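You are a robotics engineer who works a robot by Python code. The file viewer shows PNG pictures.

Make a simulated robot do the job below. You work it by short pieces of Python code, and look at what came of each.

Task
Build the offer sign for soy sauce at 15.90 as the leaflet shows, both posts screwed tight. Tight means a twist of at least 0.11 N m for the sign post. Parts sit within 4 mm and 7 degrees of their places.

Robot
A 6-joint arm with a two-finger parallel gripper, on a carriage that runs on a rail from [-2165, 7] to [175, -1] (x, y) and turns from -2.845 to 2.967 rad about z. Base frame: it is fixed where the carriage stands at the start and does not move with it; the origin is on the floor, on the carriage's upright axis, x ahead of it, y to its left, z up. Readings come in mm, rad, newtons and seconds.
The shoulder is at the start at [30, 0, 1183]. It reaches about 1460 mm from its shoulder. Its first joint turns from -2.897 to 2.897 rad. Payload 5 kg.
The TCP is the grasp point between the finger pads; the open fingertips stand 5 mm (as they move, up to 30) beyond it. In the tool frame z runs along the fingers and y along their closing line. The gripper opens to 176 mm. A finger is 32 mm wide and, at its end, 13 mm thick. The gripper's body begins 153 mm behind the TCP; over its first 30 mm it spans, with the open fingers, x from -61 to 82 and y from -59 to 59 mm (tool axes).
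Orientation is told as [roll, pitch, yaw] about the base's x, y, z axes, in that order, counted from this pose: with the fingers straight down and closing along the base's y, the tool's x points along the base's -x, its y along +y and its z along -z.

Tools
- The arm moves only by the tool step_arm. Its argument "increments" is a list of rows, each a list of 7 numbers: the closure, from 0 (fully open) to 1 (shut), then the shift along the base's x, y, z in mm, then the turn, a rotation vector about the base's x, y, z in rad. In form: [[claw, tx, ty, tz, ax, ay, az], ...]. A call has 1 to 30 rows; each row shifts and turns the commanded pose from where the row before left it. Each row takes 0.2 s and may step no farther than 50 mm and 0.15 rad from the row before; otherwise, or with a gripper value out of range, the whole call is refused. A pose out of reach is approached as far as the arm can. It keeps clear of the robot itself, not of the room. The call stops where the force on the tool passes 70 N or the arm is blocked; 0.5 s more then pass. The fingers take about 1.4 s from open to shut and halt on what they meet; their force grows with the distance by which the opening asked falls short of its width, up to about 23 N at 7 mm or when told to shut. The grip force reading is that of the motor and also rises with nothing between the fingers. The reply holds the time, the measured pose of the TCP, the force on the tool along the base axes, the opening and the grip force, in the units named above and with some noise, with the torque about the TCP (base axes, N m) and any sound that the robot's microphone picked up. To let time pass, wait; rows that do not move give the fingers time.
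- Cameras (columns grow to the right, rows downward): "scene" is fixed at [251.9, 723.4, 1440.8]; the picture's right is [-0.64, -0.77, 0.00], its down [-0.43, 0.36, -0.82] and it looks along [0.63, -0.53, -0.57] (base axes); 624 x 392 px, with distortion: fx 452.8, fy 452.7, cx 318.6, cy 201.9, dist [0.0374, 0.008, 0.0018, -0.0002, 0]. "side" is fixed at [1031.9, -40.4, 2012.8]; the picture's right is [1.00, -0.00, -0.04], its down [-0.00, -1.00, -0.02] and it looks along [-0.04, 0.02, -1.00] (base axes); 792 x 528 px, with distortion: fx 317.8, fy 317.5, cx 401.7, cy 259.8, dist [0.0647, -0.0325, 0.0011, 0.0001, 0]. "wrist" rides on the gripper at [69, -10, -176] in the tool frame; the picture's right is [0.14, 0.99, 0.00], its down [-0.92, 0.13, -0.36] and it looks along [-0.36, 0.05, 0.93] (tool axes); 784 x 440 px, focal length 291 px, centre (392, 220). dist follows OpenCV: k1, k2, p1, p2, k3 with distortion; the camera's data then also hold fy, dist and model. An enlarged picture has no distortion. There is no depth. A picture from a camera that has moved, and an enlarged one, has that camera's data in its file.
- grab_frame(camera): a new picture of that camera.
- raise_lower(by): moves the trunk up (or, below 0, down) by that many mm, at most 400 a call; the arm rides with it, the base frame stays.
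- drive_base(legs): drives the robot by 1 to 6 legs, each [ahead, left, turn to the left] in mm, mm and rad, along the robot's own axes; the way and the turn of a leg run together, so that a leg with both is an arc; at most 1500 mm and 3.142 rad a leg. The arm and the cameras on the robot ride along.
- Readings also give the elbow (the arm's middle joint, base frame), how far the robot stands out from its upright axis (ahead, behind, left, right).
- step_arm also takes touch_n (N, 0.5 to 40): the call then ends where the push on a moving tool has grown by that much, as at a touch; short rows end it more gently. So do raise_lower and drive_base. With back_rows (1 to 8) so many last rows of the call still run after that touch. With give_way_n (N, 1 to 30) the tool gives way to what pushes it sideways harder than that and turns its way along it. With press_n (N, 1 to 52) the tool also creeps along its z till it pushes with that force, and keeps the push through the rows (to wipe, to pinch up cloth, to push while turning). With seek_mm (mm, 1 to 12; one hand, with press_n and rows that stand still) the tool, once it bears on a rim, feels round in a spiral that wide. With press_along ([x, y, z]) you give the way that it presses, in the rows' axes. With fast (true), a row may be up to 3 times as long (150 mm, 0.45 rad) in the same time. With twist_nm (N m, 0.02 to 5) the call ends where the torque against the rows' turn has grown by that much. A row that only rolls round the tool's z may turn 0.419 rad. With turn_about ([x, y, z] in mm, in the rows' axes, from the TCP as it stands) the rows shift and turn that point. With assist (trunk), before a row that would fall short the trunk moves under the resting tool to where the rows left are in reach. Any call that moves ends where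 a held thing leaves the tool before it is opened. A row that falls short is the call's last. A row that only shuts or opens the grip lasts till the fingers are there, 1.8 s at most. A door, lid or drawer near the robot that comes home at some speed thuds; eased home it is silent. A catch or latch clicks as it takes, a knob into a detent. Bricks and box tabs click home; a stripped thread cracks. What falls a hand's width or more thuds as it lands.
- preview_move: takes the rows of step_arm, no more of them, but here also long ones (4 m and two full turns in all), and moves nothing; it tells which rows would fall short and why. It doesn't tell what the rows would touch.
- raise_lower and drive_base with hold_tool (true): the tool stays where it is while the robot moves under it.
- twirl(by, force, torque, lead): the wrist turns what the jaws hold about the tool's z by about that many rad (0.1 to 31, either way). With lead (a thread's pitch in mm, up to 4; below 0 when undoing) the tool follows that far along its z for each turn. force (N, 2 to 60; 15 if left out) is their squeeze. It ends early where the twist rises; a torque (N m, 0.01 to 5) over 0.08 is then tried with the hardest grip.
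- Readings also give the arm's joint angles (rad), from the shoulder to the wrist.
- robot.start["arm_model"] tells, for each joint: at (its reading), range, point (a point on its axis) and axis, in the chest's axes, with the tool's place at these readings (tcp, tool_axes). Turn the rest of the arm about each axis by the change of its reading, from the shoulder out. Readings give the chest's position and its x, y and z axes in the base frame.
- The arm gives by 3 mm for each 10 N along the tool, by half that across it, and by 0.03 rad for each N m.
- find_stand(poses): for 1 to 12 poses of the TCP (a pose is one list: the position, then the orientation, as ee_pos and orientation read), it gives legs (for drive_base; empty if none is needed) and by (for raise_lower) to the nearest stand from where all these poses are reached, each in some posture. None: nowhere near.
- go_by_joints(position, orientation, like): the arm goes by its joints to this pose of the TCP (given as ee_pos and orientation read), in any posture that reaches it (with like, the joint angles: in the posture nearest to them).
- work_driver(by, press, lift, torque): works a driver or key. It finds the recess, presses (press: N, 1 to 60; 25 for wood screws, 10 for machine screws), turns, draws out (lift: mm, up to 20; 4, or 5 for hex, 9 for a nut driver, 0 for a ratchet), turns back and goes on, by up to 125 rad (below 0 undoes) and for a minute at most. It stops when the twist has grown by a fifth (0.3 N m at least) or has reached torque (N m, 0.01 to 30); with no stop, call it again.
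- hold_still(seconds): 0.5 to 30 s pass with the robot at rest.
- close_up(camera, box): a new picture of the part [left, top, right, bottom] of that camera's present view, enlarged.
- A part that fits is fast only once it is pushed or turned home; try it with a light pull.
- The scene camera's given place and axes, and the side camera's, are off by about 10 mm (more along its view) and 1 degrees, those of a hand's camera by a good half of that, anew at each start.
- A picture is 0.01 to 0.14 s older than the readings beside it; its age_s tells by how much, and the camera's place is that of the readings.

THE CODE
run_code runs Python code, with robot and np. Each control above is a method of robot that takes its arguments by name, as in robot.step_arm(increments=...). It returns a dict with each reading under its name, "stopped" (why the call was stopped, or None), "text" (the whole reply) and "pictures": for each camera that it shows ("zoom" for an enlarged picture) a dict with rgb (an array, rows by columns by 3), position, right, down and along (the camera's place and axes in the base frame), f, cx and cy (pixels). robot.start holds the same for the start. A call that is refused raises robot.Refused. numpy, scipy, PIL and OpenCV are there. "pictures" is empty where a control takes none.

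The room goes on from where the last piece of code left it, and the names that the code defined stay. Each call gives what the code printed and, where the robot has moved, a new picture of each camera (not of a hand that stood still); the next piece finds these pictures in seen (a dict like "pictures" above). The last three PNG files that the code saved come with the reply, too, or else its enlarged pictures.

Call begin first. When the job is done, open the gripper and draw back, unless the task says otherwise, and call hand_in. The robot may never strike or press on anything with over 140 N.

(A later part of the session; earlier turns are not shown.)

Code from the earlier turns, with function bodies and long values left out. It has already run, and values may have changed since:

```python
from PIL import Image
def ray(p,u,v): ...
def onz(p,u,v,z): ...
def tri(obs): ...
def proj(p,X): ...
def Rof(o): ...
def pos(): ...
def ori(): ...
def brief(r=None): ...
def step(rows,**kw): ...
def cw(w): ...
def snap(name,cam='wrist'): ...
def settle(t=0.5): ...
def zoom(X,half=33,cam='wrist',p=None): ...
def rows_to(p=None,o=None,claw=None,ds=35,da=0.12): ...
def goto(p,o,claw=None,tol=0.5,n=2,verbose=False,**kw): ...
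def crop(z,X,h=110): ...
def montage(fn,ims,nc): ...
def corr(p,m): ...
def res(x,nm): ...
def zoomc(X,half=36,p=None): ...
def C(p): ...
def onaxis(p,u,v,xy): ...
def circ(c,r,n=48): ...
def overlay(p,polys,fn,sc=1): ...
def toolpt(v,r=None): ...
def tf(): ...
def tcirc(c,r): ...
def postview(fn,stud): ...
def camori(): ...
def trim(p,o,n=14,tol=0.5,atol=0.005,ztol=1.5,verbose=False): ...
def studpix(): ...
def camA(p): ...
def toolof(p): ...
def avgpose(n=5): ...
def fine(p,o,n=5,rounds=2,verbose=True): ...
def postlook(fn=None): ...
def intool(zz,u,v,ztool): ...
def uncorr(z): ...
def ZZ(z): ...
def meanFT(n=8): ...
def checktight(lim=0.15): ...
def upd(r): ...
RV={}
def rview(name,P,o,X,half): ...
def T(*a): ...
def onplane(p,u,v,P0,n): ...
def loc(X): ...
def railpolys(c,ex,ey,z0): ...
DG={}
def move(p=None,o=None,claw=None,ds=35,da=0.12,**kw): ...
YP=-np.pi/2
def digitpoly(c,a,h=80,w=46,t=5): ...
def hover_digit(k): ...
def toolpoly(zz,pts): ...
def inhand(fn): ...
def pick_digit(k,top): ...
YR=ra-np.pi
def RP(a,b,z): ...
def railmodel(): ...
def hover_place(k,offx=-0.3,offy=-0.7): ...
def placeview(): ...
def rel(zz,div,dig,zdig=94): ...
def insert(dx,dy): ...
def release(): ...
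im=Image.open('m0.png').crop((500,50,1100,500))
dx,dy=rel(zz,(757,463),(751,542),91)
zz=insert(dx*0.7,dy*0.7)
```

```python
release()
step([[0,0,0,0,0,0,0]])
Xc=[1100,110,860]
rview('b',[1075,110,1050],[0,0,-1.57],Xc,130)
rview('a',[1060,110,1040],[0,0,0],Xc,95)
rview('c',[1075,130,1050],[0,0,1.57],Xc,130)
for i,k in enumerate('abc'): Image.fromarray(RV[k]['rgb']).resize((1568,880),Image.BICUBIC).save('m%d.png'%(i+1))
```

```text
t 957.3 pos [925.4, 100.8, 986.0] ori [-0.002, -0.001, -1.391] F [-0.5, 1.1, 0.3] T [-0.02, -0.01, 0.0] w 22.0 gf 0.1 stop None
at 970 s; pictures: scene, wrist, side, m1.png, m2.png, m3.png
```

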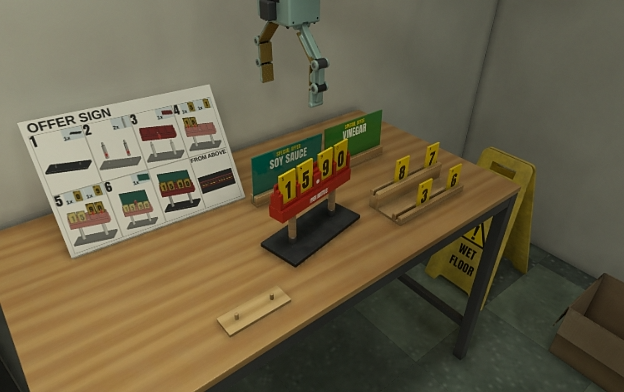

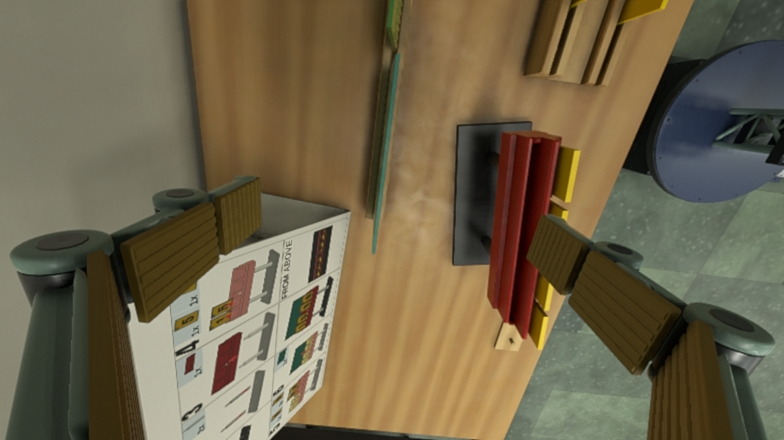

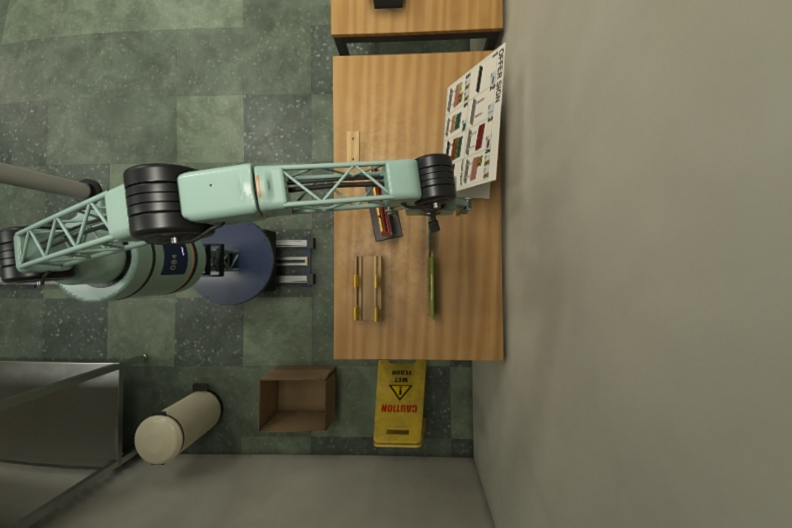

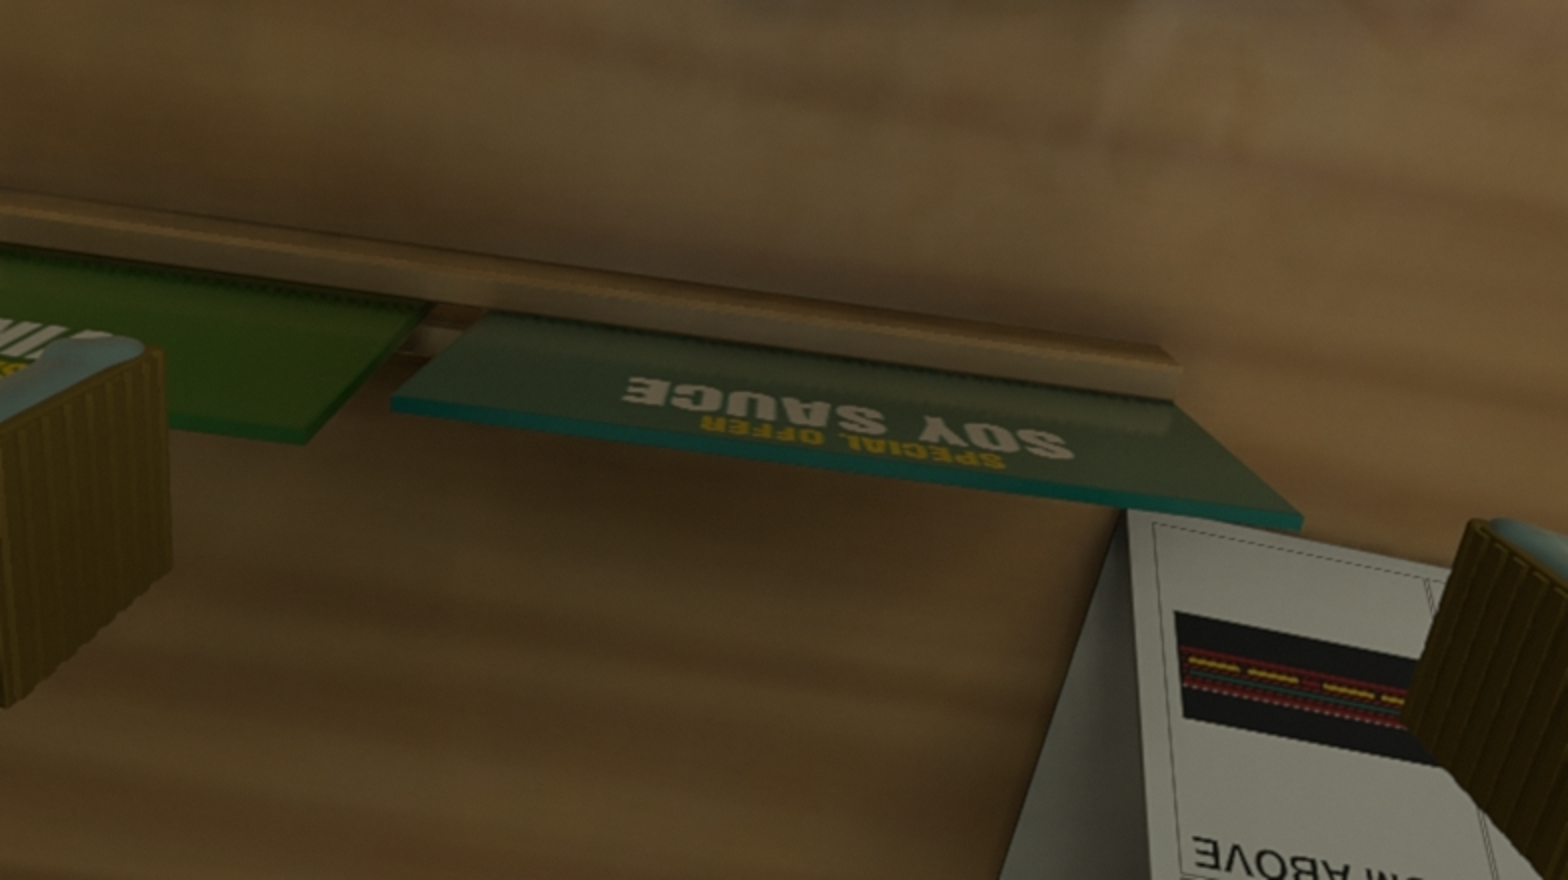

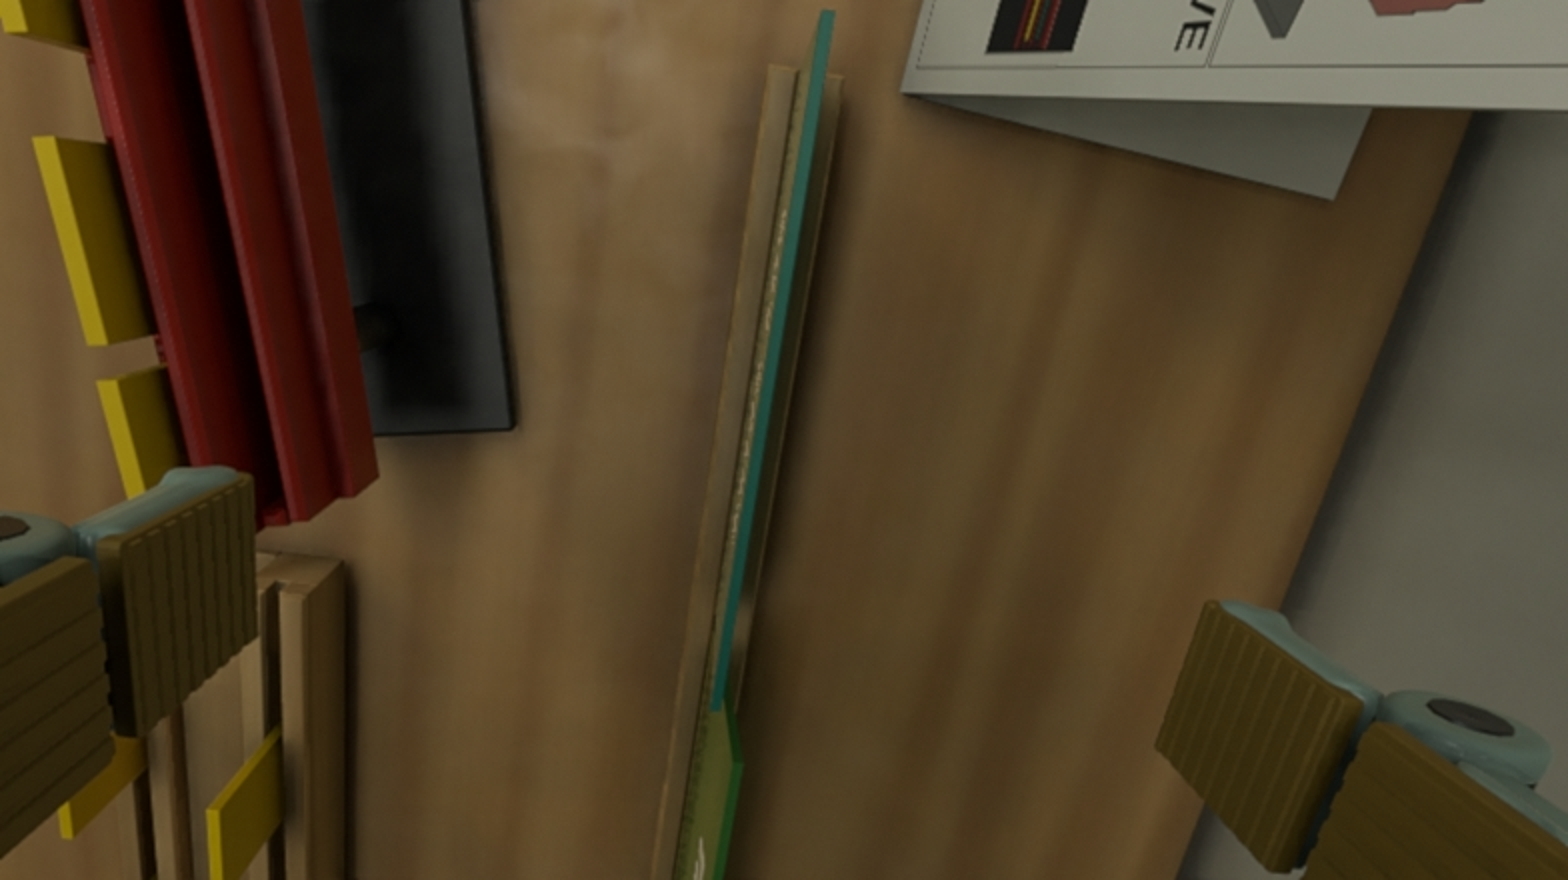

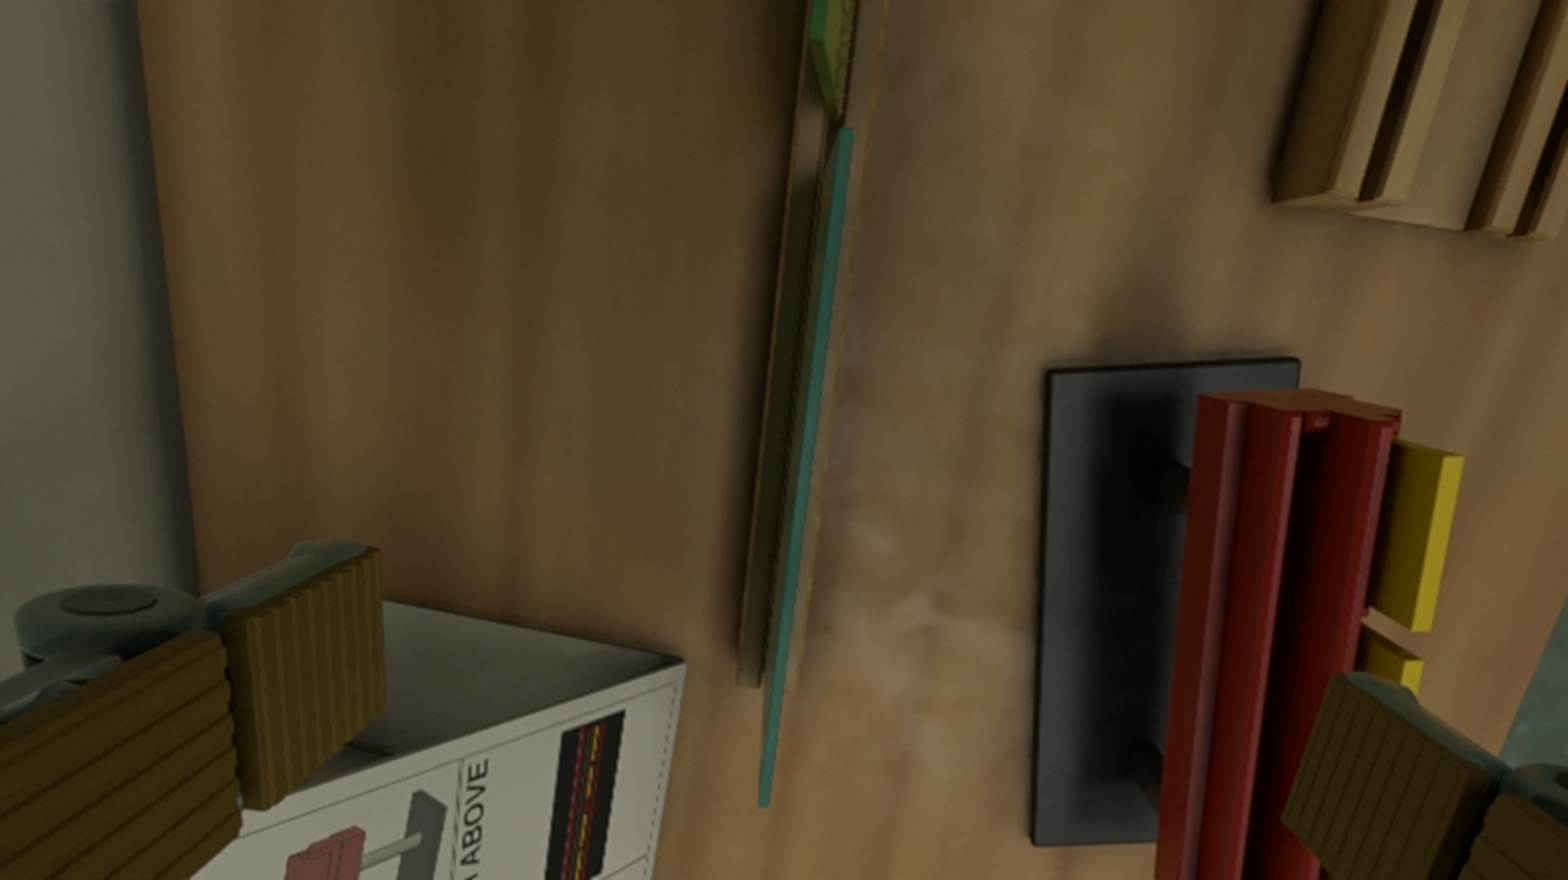

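```python
A,e1=T(('a',1302,523),('b',828,10),('c',764,806));B,e2=T(('a',391,403),('b',716,710),('c',846,128))
print(A,e1,B,e2,np.linalg.norm(A-B))
cc=(A+B)/2;ca=np.arctan2(-(A-B)[0],(A-B)[1]);print(cc,ca)
print('rack front lip',T(('a',1179,384),('b',783,66),('c',789,691)))
print('rack back lip',T(('b',828,76),('c',749,686)))
print('card at lip',onz(RV['a'],1172/2,403/2,785),onz(RV['b'],799/2,70/2,785))
goto([cc[0],cc[1],1040],[0,0,YP+ca],claw=cw(30),n=0)
goto([cc[0],cc[1],cc[2]+55],[0,0,YP+ca],n=0)
fine([cc[0],cc[1],cc[2]+52],[0,0,YP+ca],rounds=1)
z=C(robot.close_up(camera='wrist',box=[150,0,650,400])['pictures']['zoom'])
overlay(z,digitpoly(cc,ca,h=100,w=np.linalg.norm(A-B),t=4),'m1.png',2);
z2=C(robot.close_up(camera='wrist',box=[340,0,500,90])['pictures']['zoom'])
overlay(z2,digitpoly(cc,ca,h=100,w=np.linalg.norm(A-B),t=4),'m2.png',1.5);
```

```text
[1090.25  238.14  898.49] [1.69 2.98 1.33] [1089.99   14.54  896.8 ] [1.65 2.62 1.34] 223.6110408947164
[1090.12  126.34  897.64] -0.0011821850606810568
rack front lip (array([1086.09,  237.61,  785.07]), array([2.04, 2.86, 0.97]))
rack back lip (array([1104.23,  239.41,  777.12]), array([2.06, 2.06]))
card at lip [1094.77  236.62  785.  ] [1090.15  238.26  785.  ]
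  fine err [-0.72  0.21 -3.64] [-2.02  3.02  1.05]
at 983 s; pictures: scene, wrist, side, m1.png, m2.png
```

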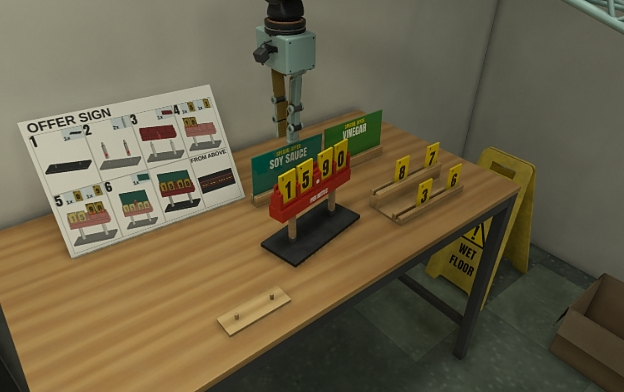

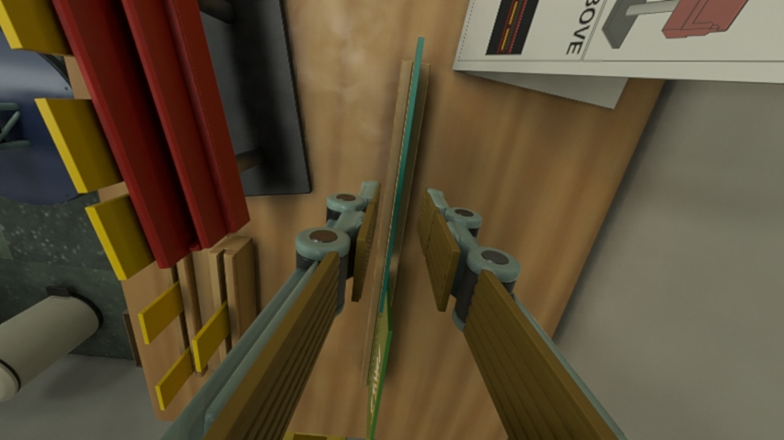

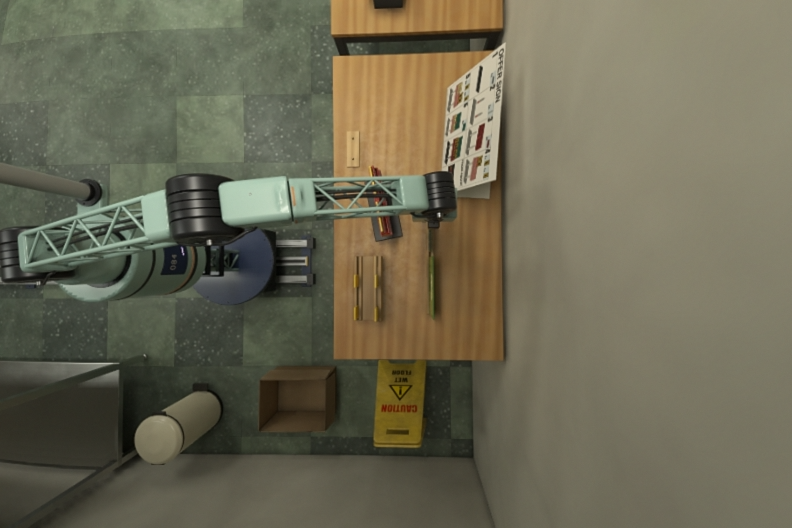

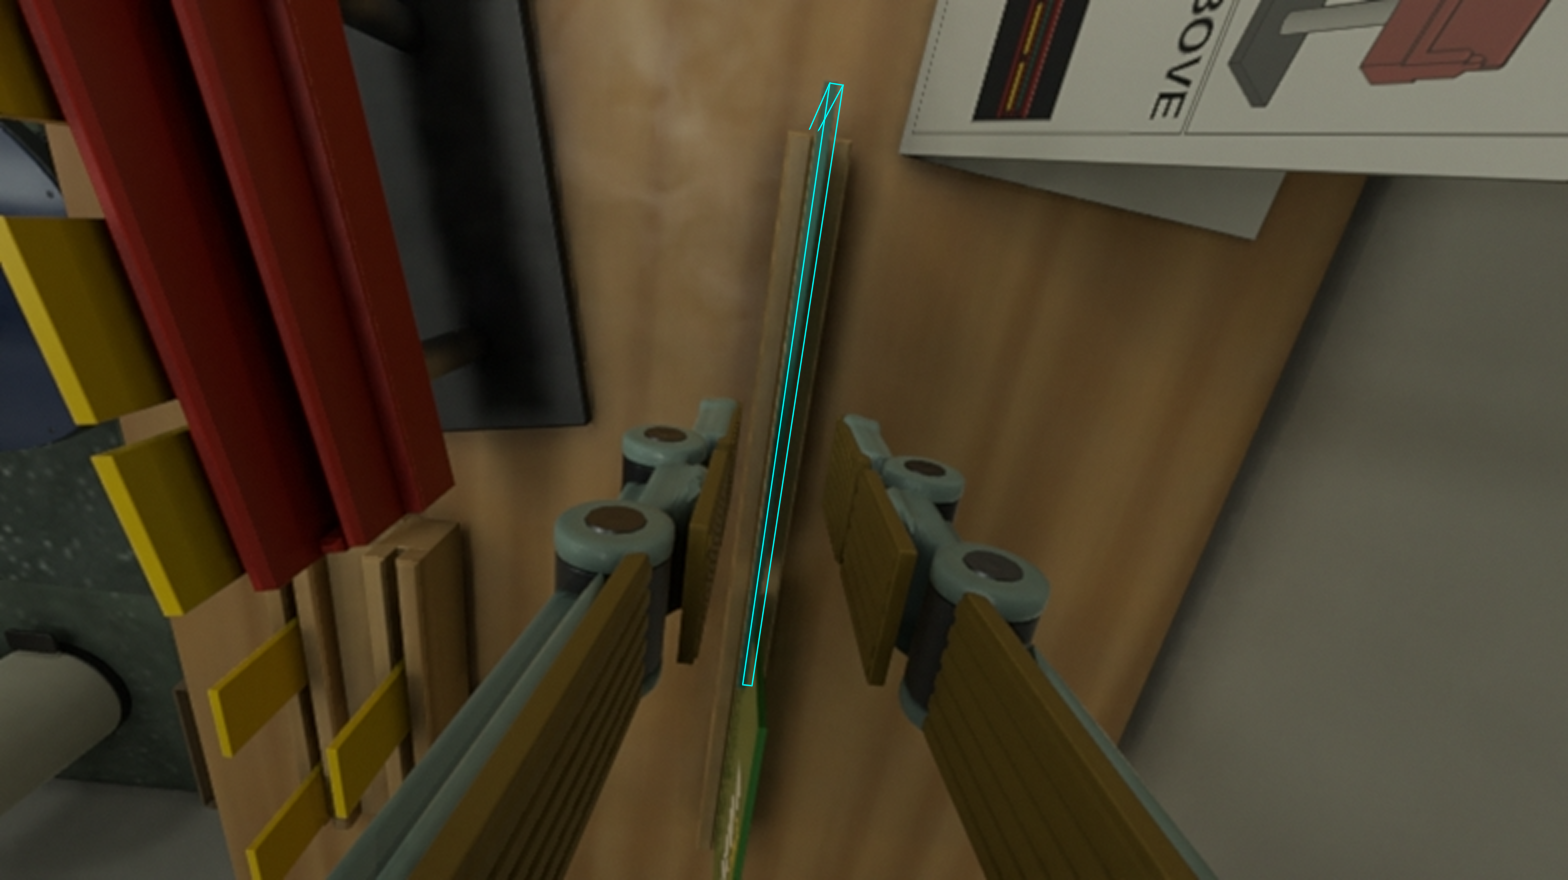

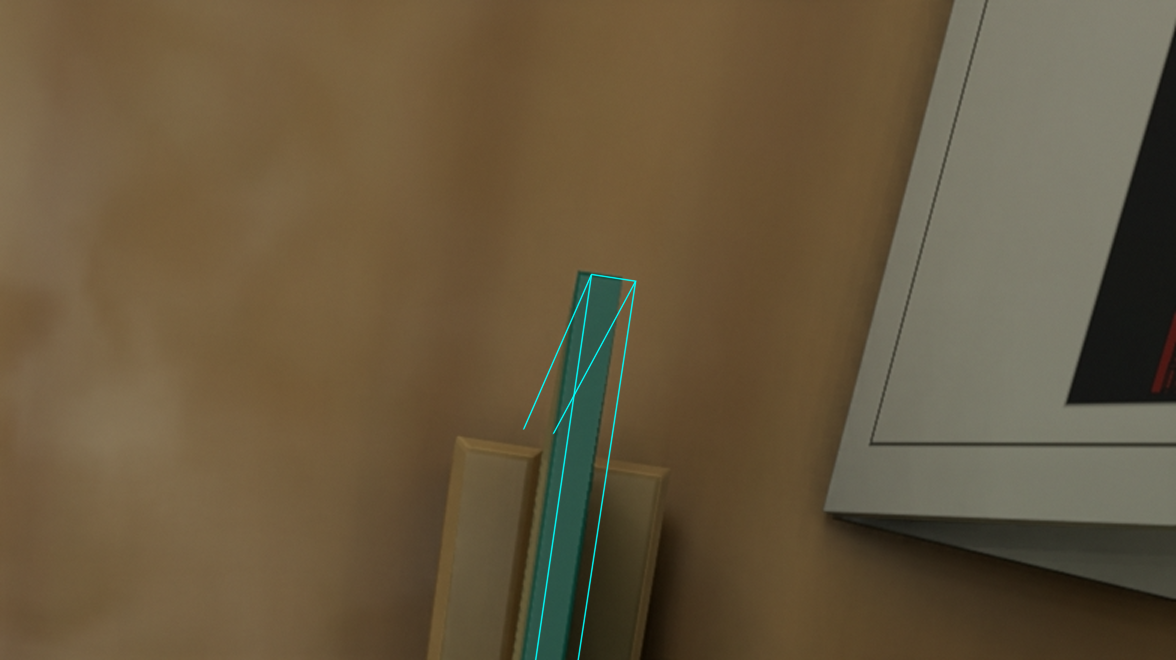

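```python
g=np.array([1092.8,126.5,897.0])
r=move(g,None,ds=8,touch_n=4);brief()
assert not r['stopped']
fine(g,[0,0,YP],rounds=1)
step([[cw(14),0,0,0,0,0,0]]);step([[1,0,0,0,0,0,0]]);settle();brief()
r=step([[1,0,0,4,0,0,0]]*9,touch_n=8);brief()
assert not r['stopped']
p=pos();move([p[0],p[1],1010],None,ds=20);f,t=meanFT(4);brief();print(f,t*1000)
zc1=ZZ(C(robot.close_up(camera='wrist',box=[350,0,500,84])['pictures']['zoom']))
Image.fromarray(zc1[0]['rgb']).resize((1568,880),Image.BICUBIC).save('m1.png')
zc2=ZZ(C(robot.close_up(camera='wrist',box=[310,290,460,374])['pictures']['zoom']))
Image.fromarray(zc2[0]['rgb']).resize((1568,880),Image.BICUBIC).save('m2.png')
zs=robot.close_up(camera='scene',box=[220,60,400,230])['pictures']['zoom']
Image.fromarray(zs['rgb']).resize((1248,776),Image.BICUBIC).save('m3.png')
```

```text
t 986.0 pos [1093.8, 128.1, 897.1] ori [0.001, 0.002, -1.572] F [-0.3, 0.0, -0.5] T [0.03, -0.01, 0.0] w 30.6 gf 0.1 stop None
  fine err [-1.14 -0.82  0.37] [-2.83  3.24  2.14]
t 993.7 pos [1094.1, 126.7, 895.8] ori [0.003, -0.002, -1.575] F [1.5, -0.6, 0.4] T [-0.03, -0.19, 0.01] w 3.9 gf 19.2 stop None
t 995.9 pos [1093.1, 126.1, 933.0] ori [-0.002, -0.003, -1.575] F [1.0, 0.0, -0.1] T [-0.01, 0.01, -0.01] w 3.9 gf 18.6 stop None
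t 999.2 pos [1089.9, 125.3, 1007.0] ori [-0.002, -0.003, -1.575] F [0.0, -0.4, -0.9] T [-0.02, -0.02, -0.02] w 3.9 gf 19.0 stop None
[-0.02 -0.03 -0.57] [ 10.   -7.5 -20. ]
at 999 s; pictures: scene, wrist, side, m1.png, m2.png, m3.png
```

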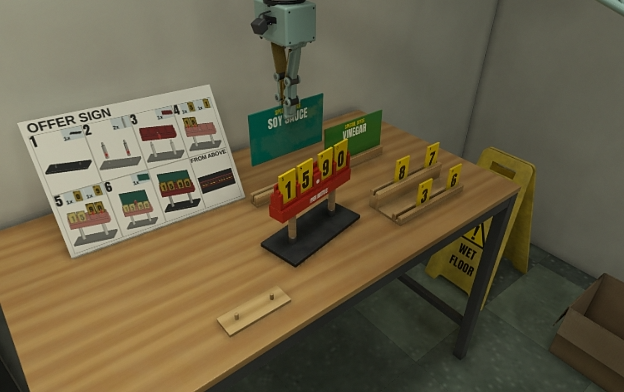

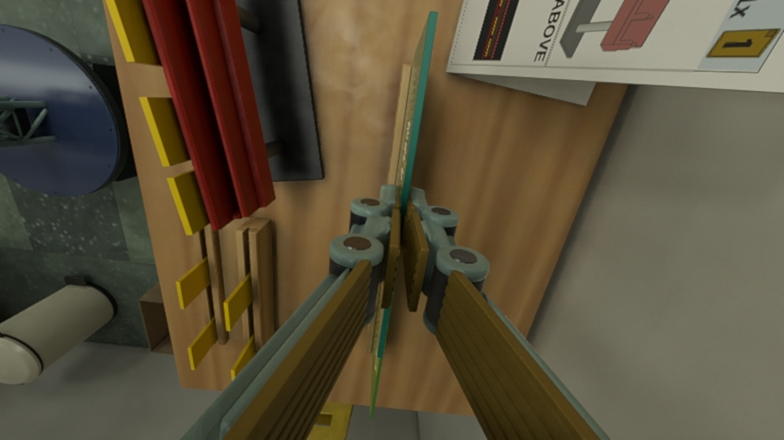

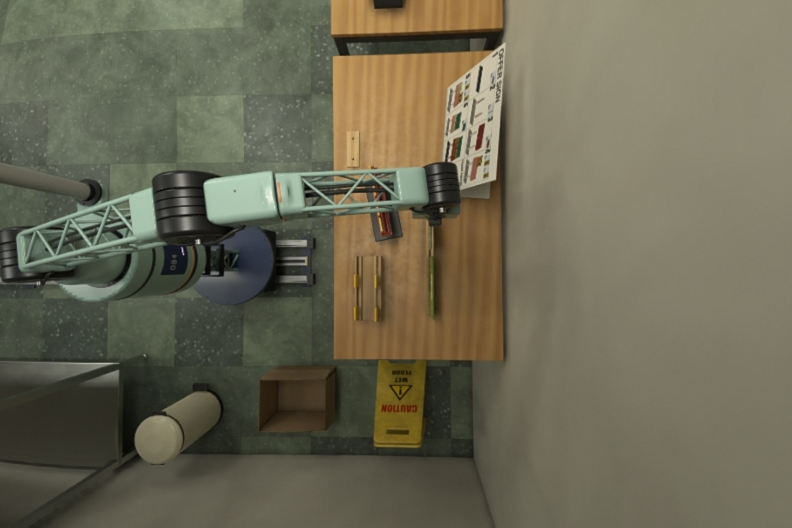

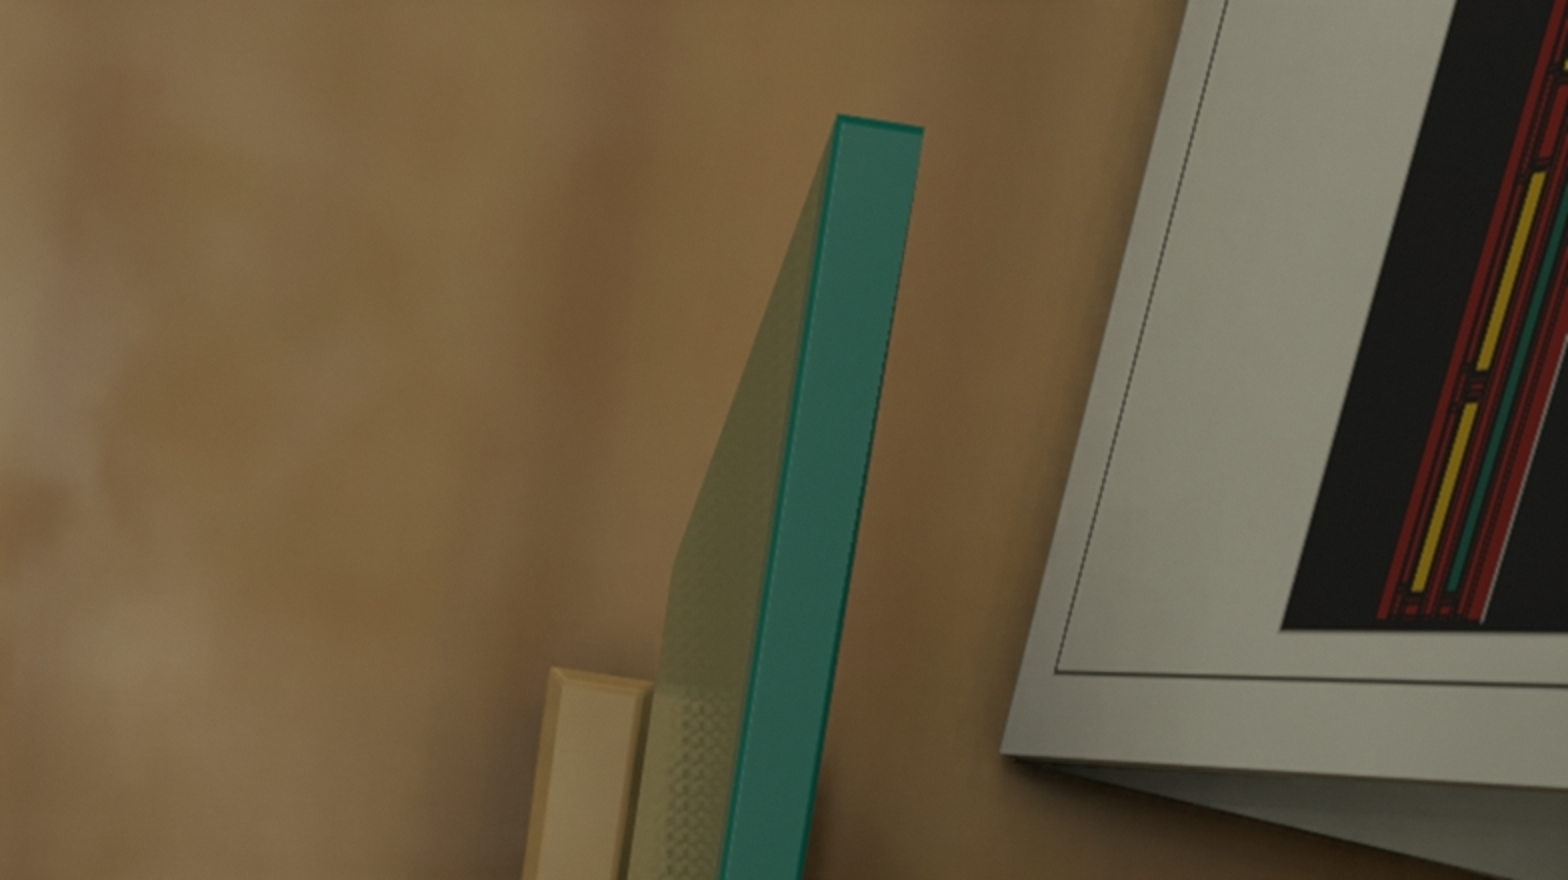

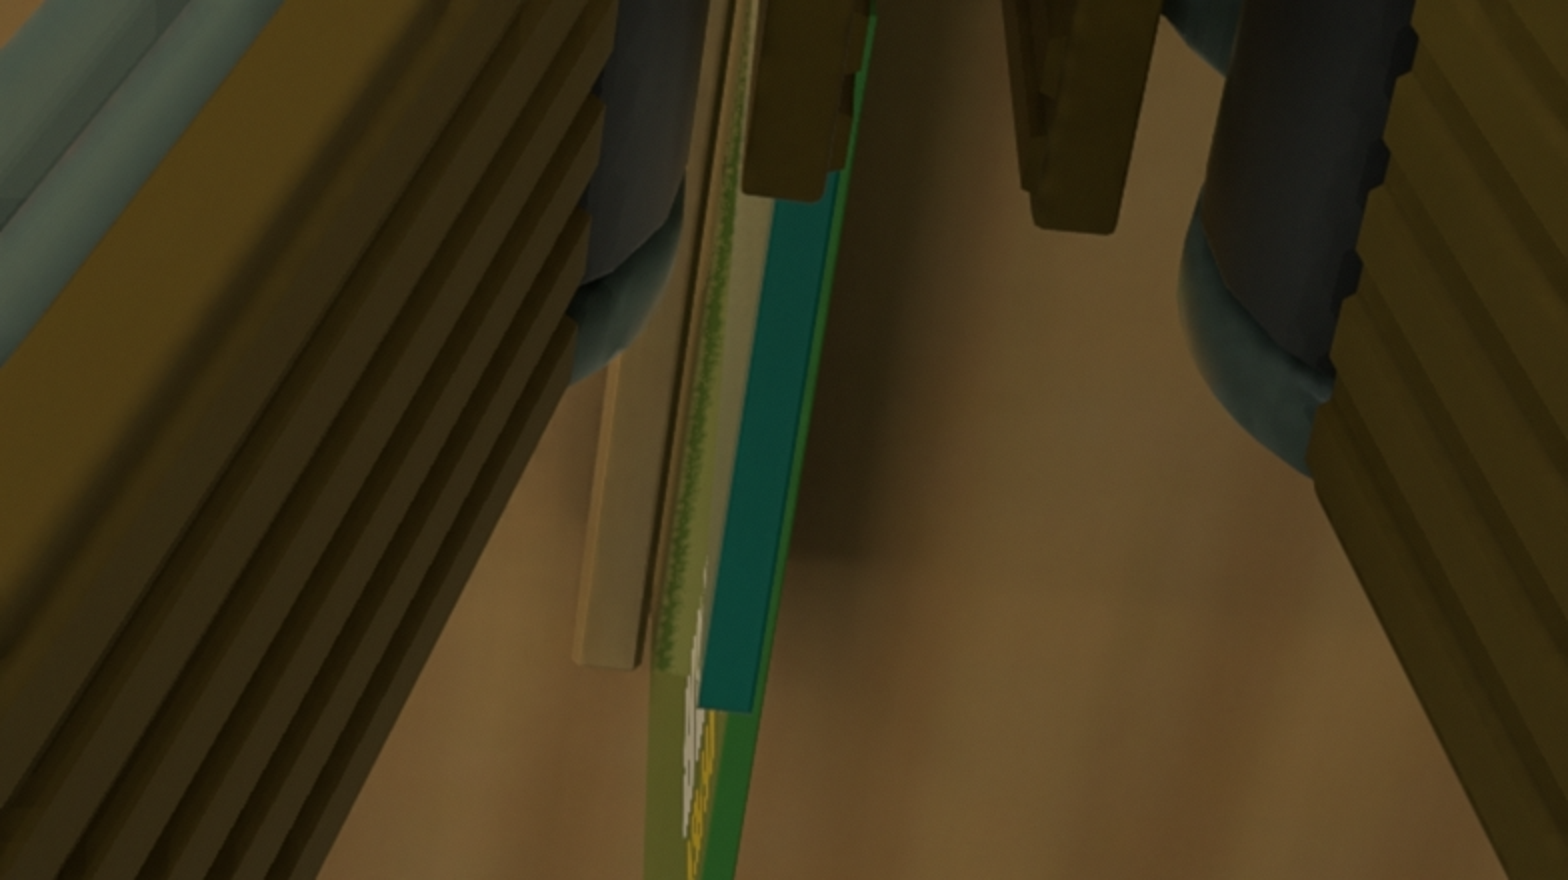

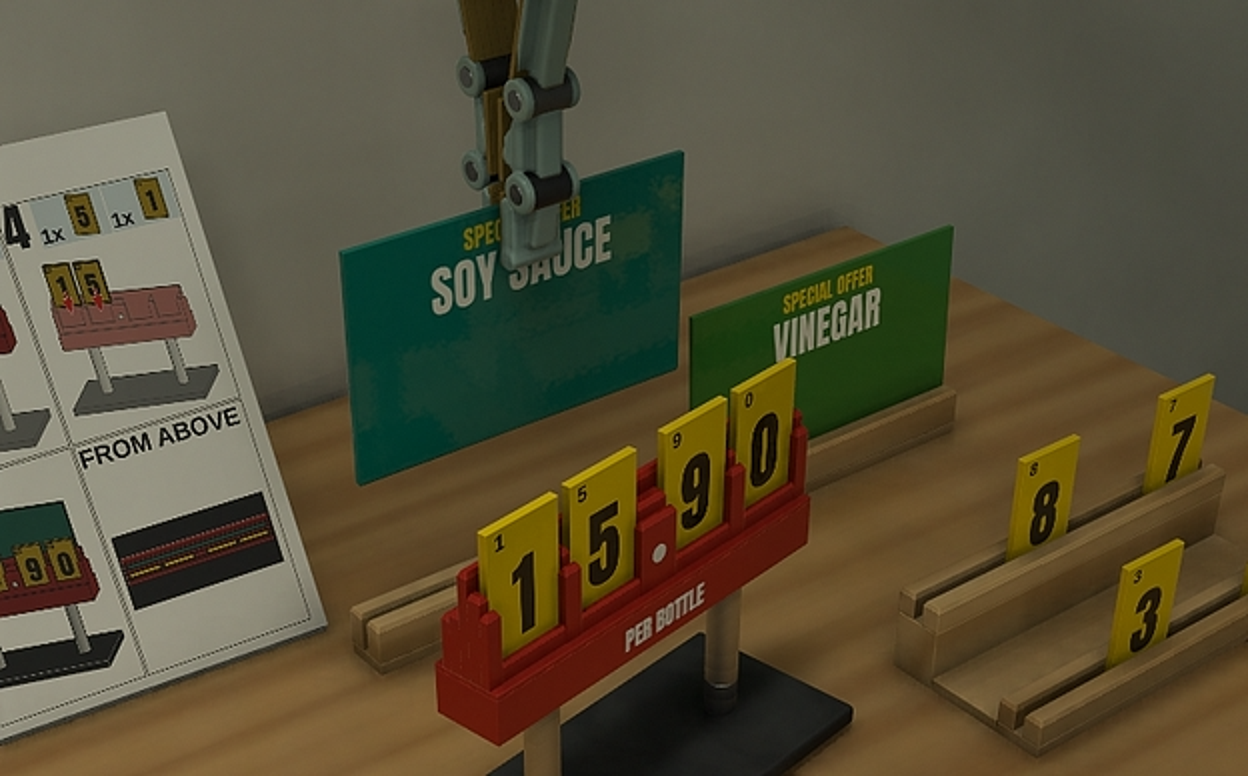

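```python
for zt in (-3,-1,1):
    print(zt,intool(zc1,881/2-.25,121/2-.25,zt),intool(zc2,725/2-.25,709/2-.25,zt),intool(zc1,672/2-.25,570/2-.25,zt+130))
p=pos();move([p[0],p[1],1125],None,ds=25)
t=RP(0.0,12.7+0.7+2,0)
goto([t[0],t[1],1125],[0,0,YR],n=0,ds=25)
goto([t[0],t[1],1106],[0,0,YR],n=0)
fine([t[0],t[1],1105],[0,0,YR],rounds=2)
def cardview():
    z1=ZZ(C(robot.close_up(camera='wrist',box=[350,5,500,89])['pictures']['zoom']))
    Image.fromarray(z1[0]['rgb']).resize((1568,880),Image.BICUBIC).save('m1.png')
    z2=ZZ(C(robot.close_up(camera='wrist',box=[310,275,460,359])['pictures']['zoom']))
    Image.fromarray(z2[0]['rgb']).resize((1568,880),Image.BICUBIC).save('m2.png')
    zs=robot.close_up(camera='scene',box=[240,80,390,230])['pictures']['zoom']
    Image.fromarray(zs['rgb']).resize((1248,776),Image.BICUBIC).save('m3.png')
    return z1,z2
z1,z2=cardview()
```

```text
-3 [112.32  -0.74  -3.  ] [-112.54   -0.9    -3.  ] [111.06  -1.48 127.  ]
-1 [112.82  -0.57  -1.  ] [-114.73   -0.73   -1.  ] [111.34  -1.39 129.  ]
1 [113.32  -0.4    1.  ] [-116.91   -0.57    1.  ] [111.61  -1.3  131.  ]
  fine err [ 1.9   1.68 -0.15] [ 0.38 -3.9  -1.54]
  fine err [0.4  0.12 0.82] [ 0.15  9.05 -0.98]
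at 1016 s; pictures: scene, wrist, side, m1.png, m2.png, m3.png
```

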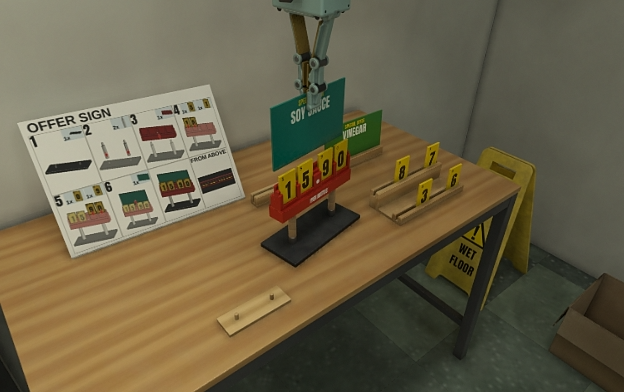

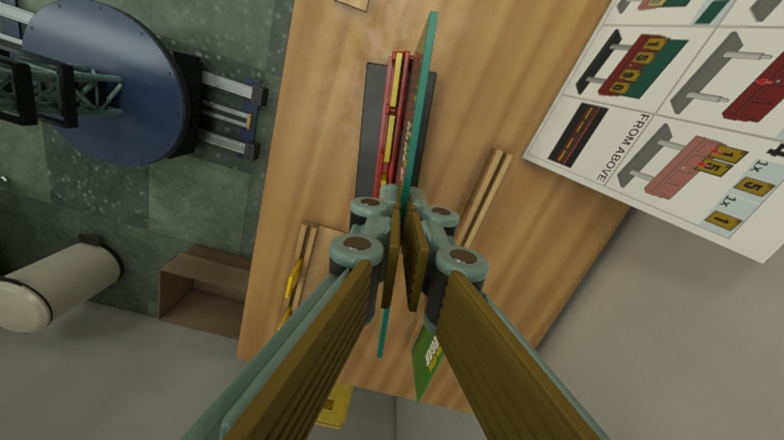

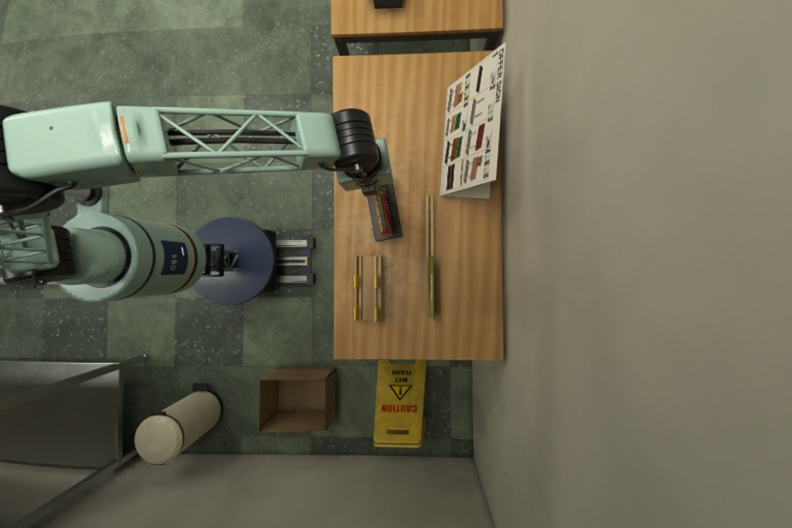

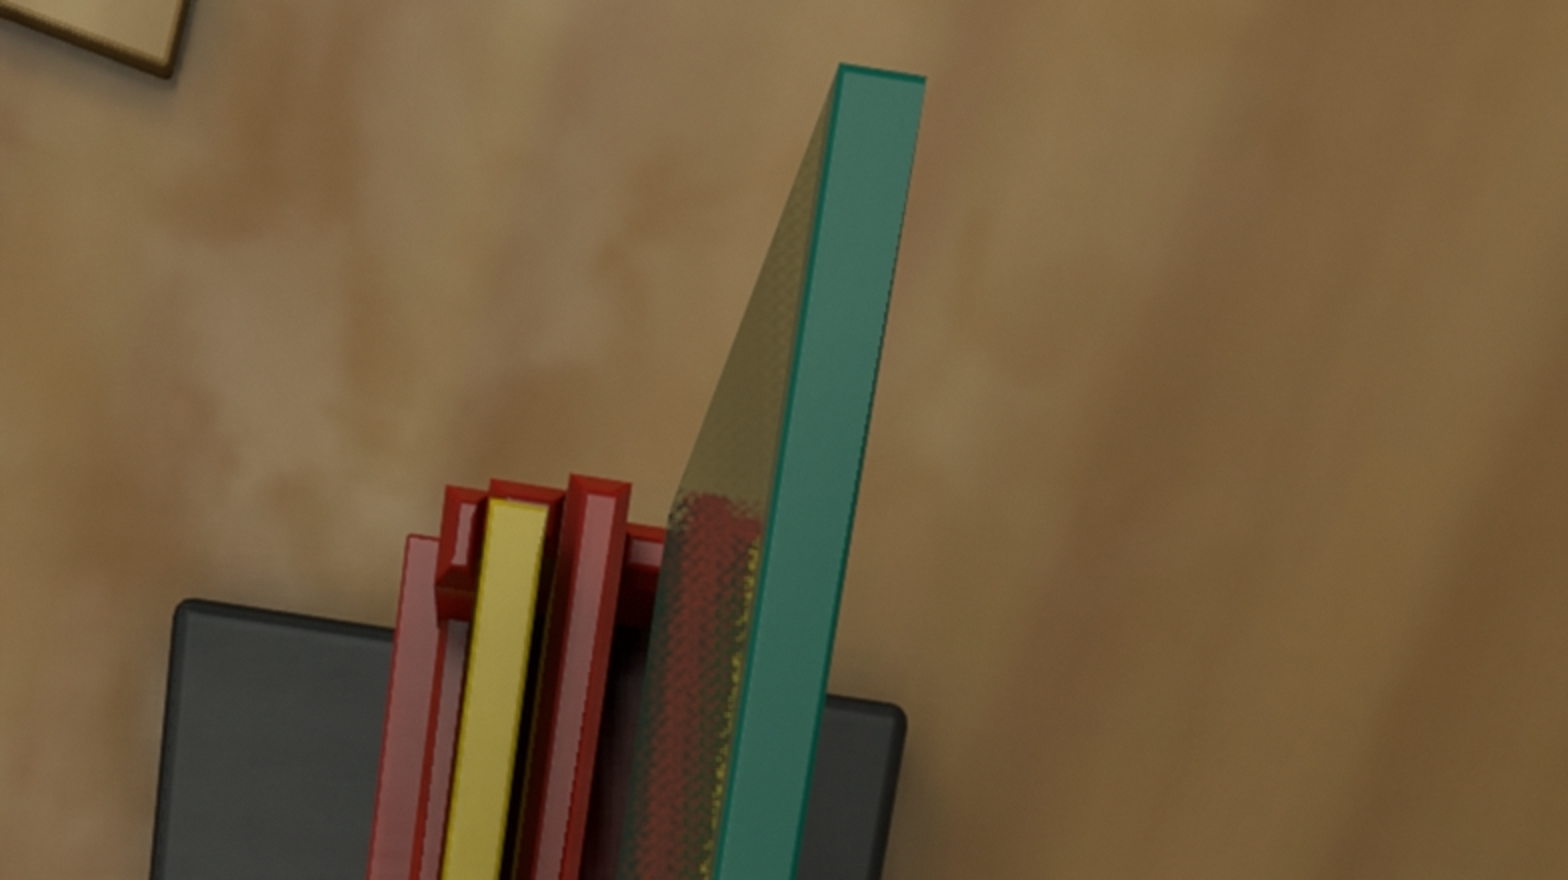

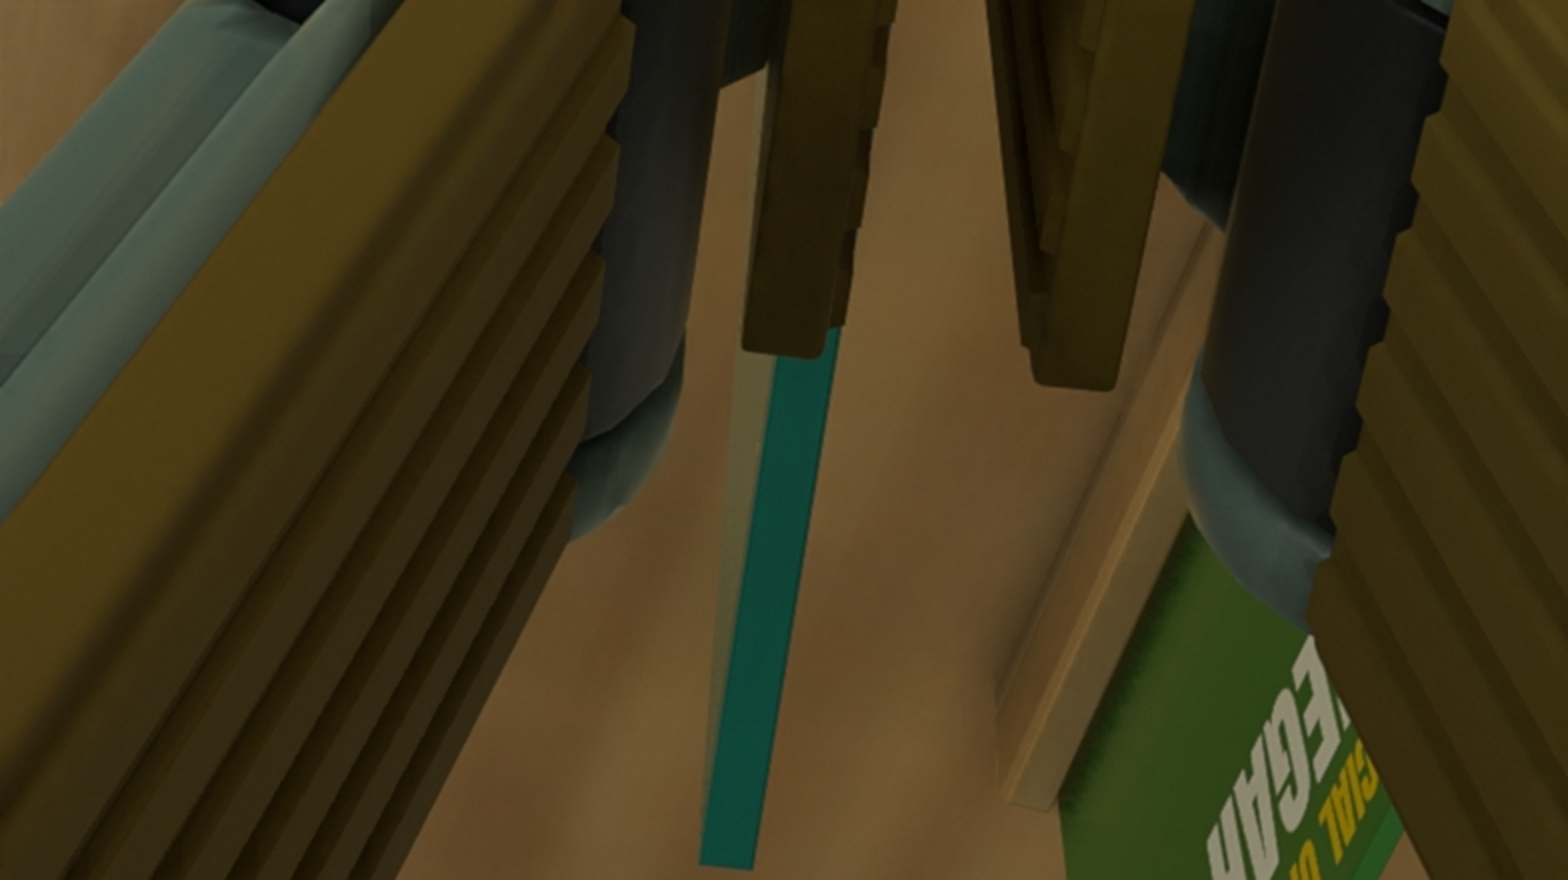

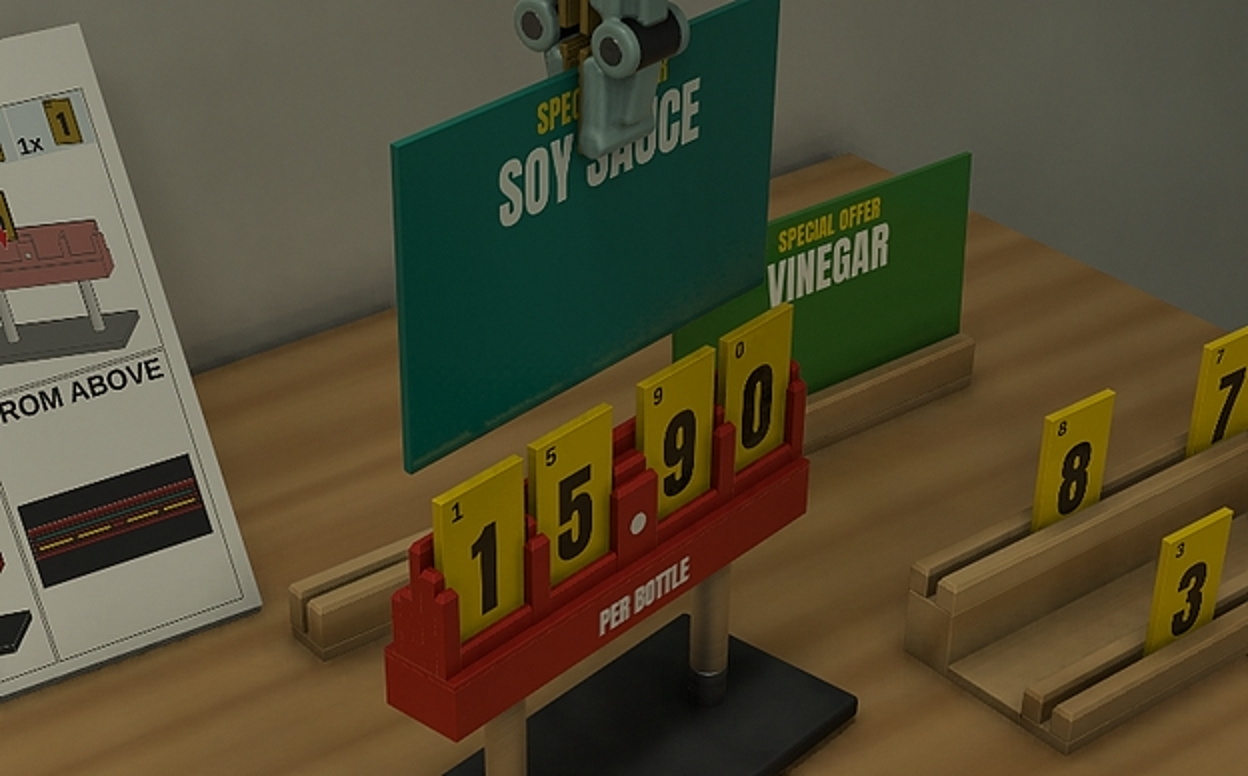

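```python
zt=z1[2][2]
print('stop ridge',intool(z1,648/2,553/2,zt-926),'midwall end',intool(z1,601/2,479/2,zt-946.8),'card corner',intool(z1,672/2,517/2,127))
r=step([[1,0,0,-3,0,0,0]]*14,touch_n=3.5);settle();brief()
z1,z2=cardview()
z3=ZZ(C(robot.close_up(camera='wrist',box=[370,25,460,76])['pictures']['zoom']))
Image.fromarray(np.clip(z3[0]['rgb']*1.6,0,255).astype(np.uint8)).resize((1568,880),Image.BICUBIC).save('m2.png')
```

```text
stop ridge [115.07  -0.9  180.79] midwall end [117.92  -7.13 159.99] card corner [111.15  -1.44 127.  ]
t 1019.8 pos [924.9, 187.6, 1063.9] ori [-0.005, 0.0, -1.393] F [-0.2, -0.1, -0.7] T [0.02, 0.0, 0.0] w 3.9 gf 18.5 stop None
at 1020 s; pictures: scene, wrist, side, m1.png, m3.png, m2.png
```

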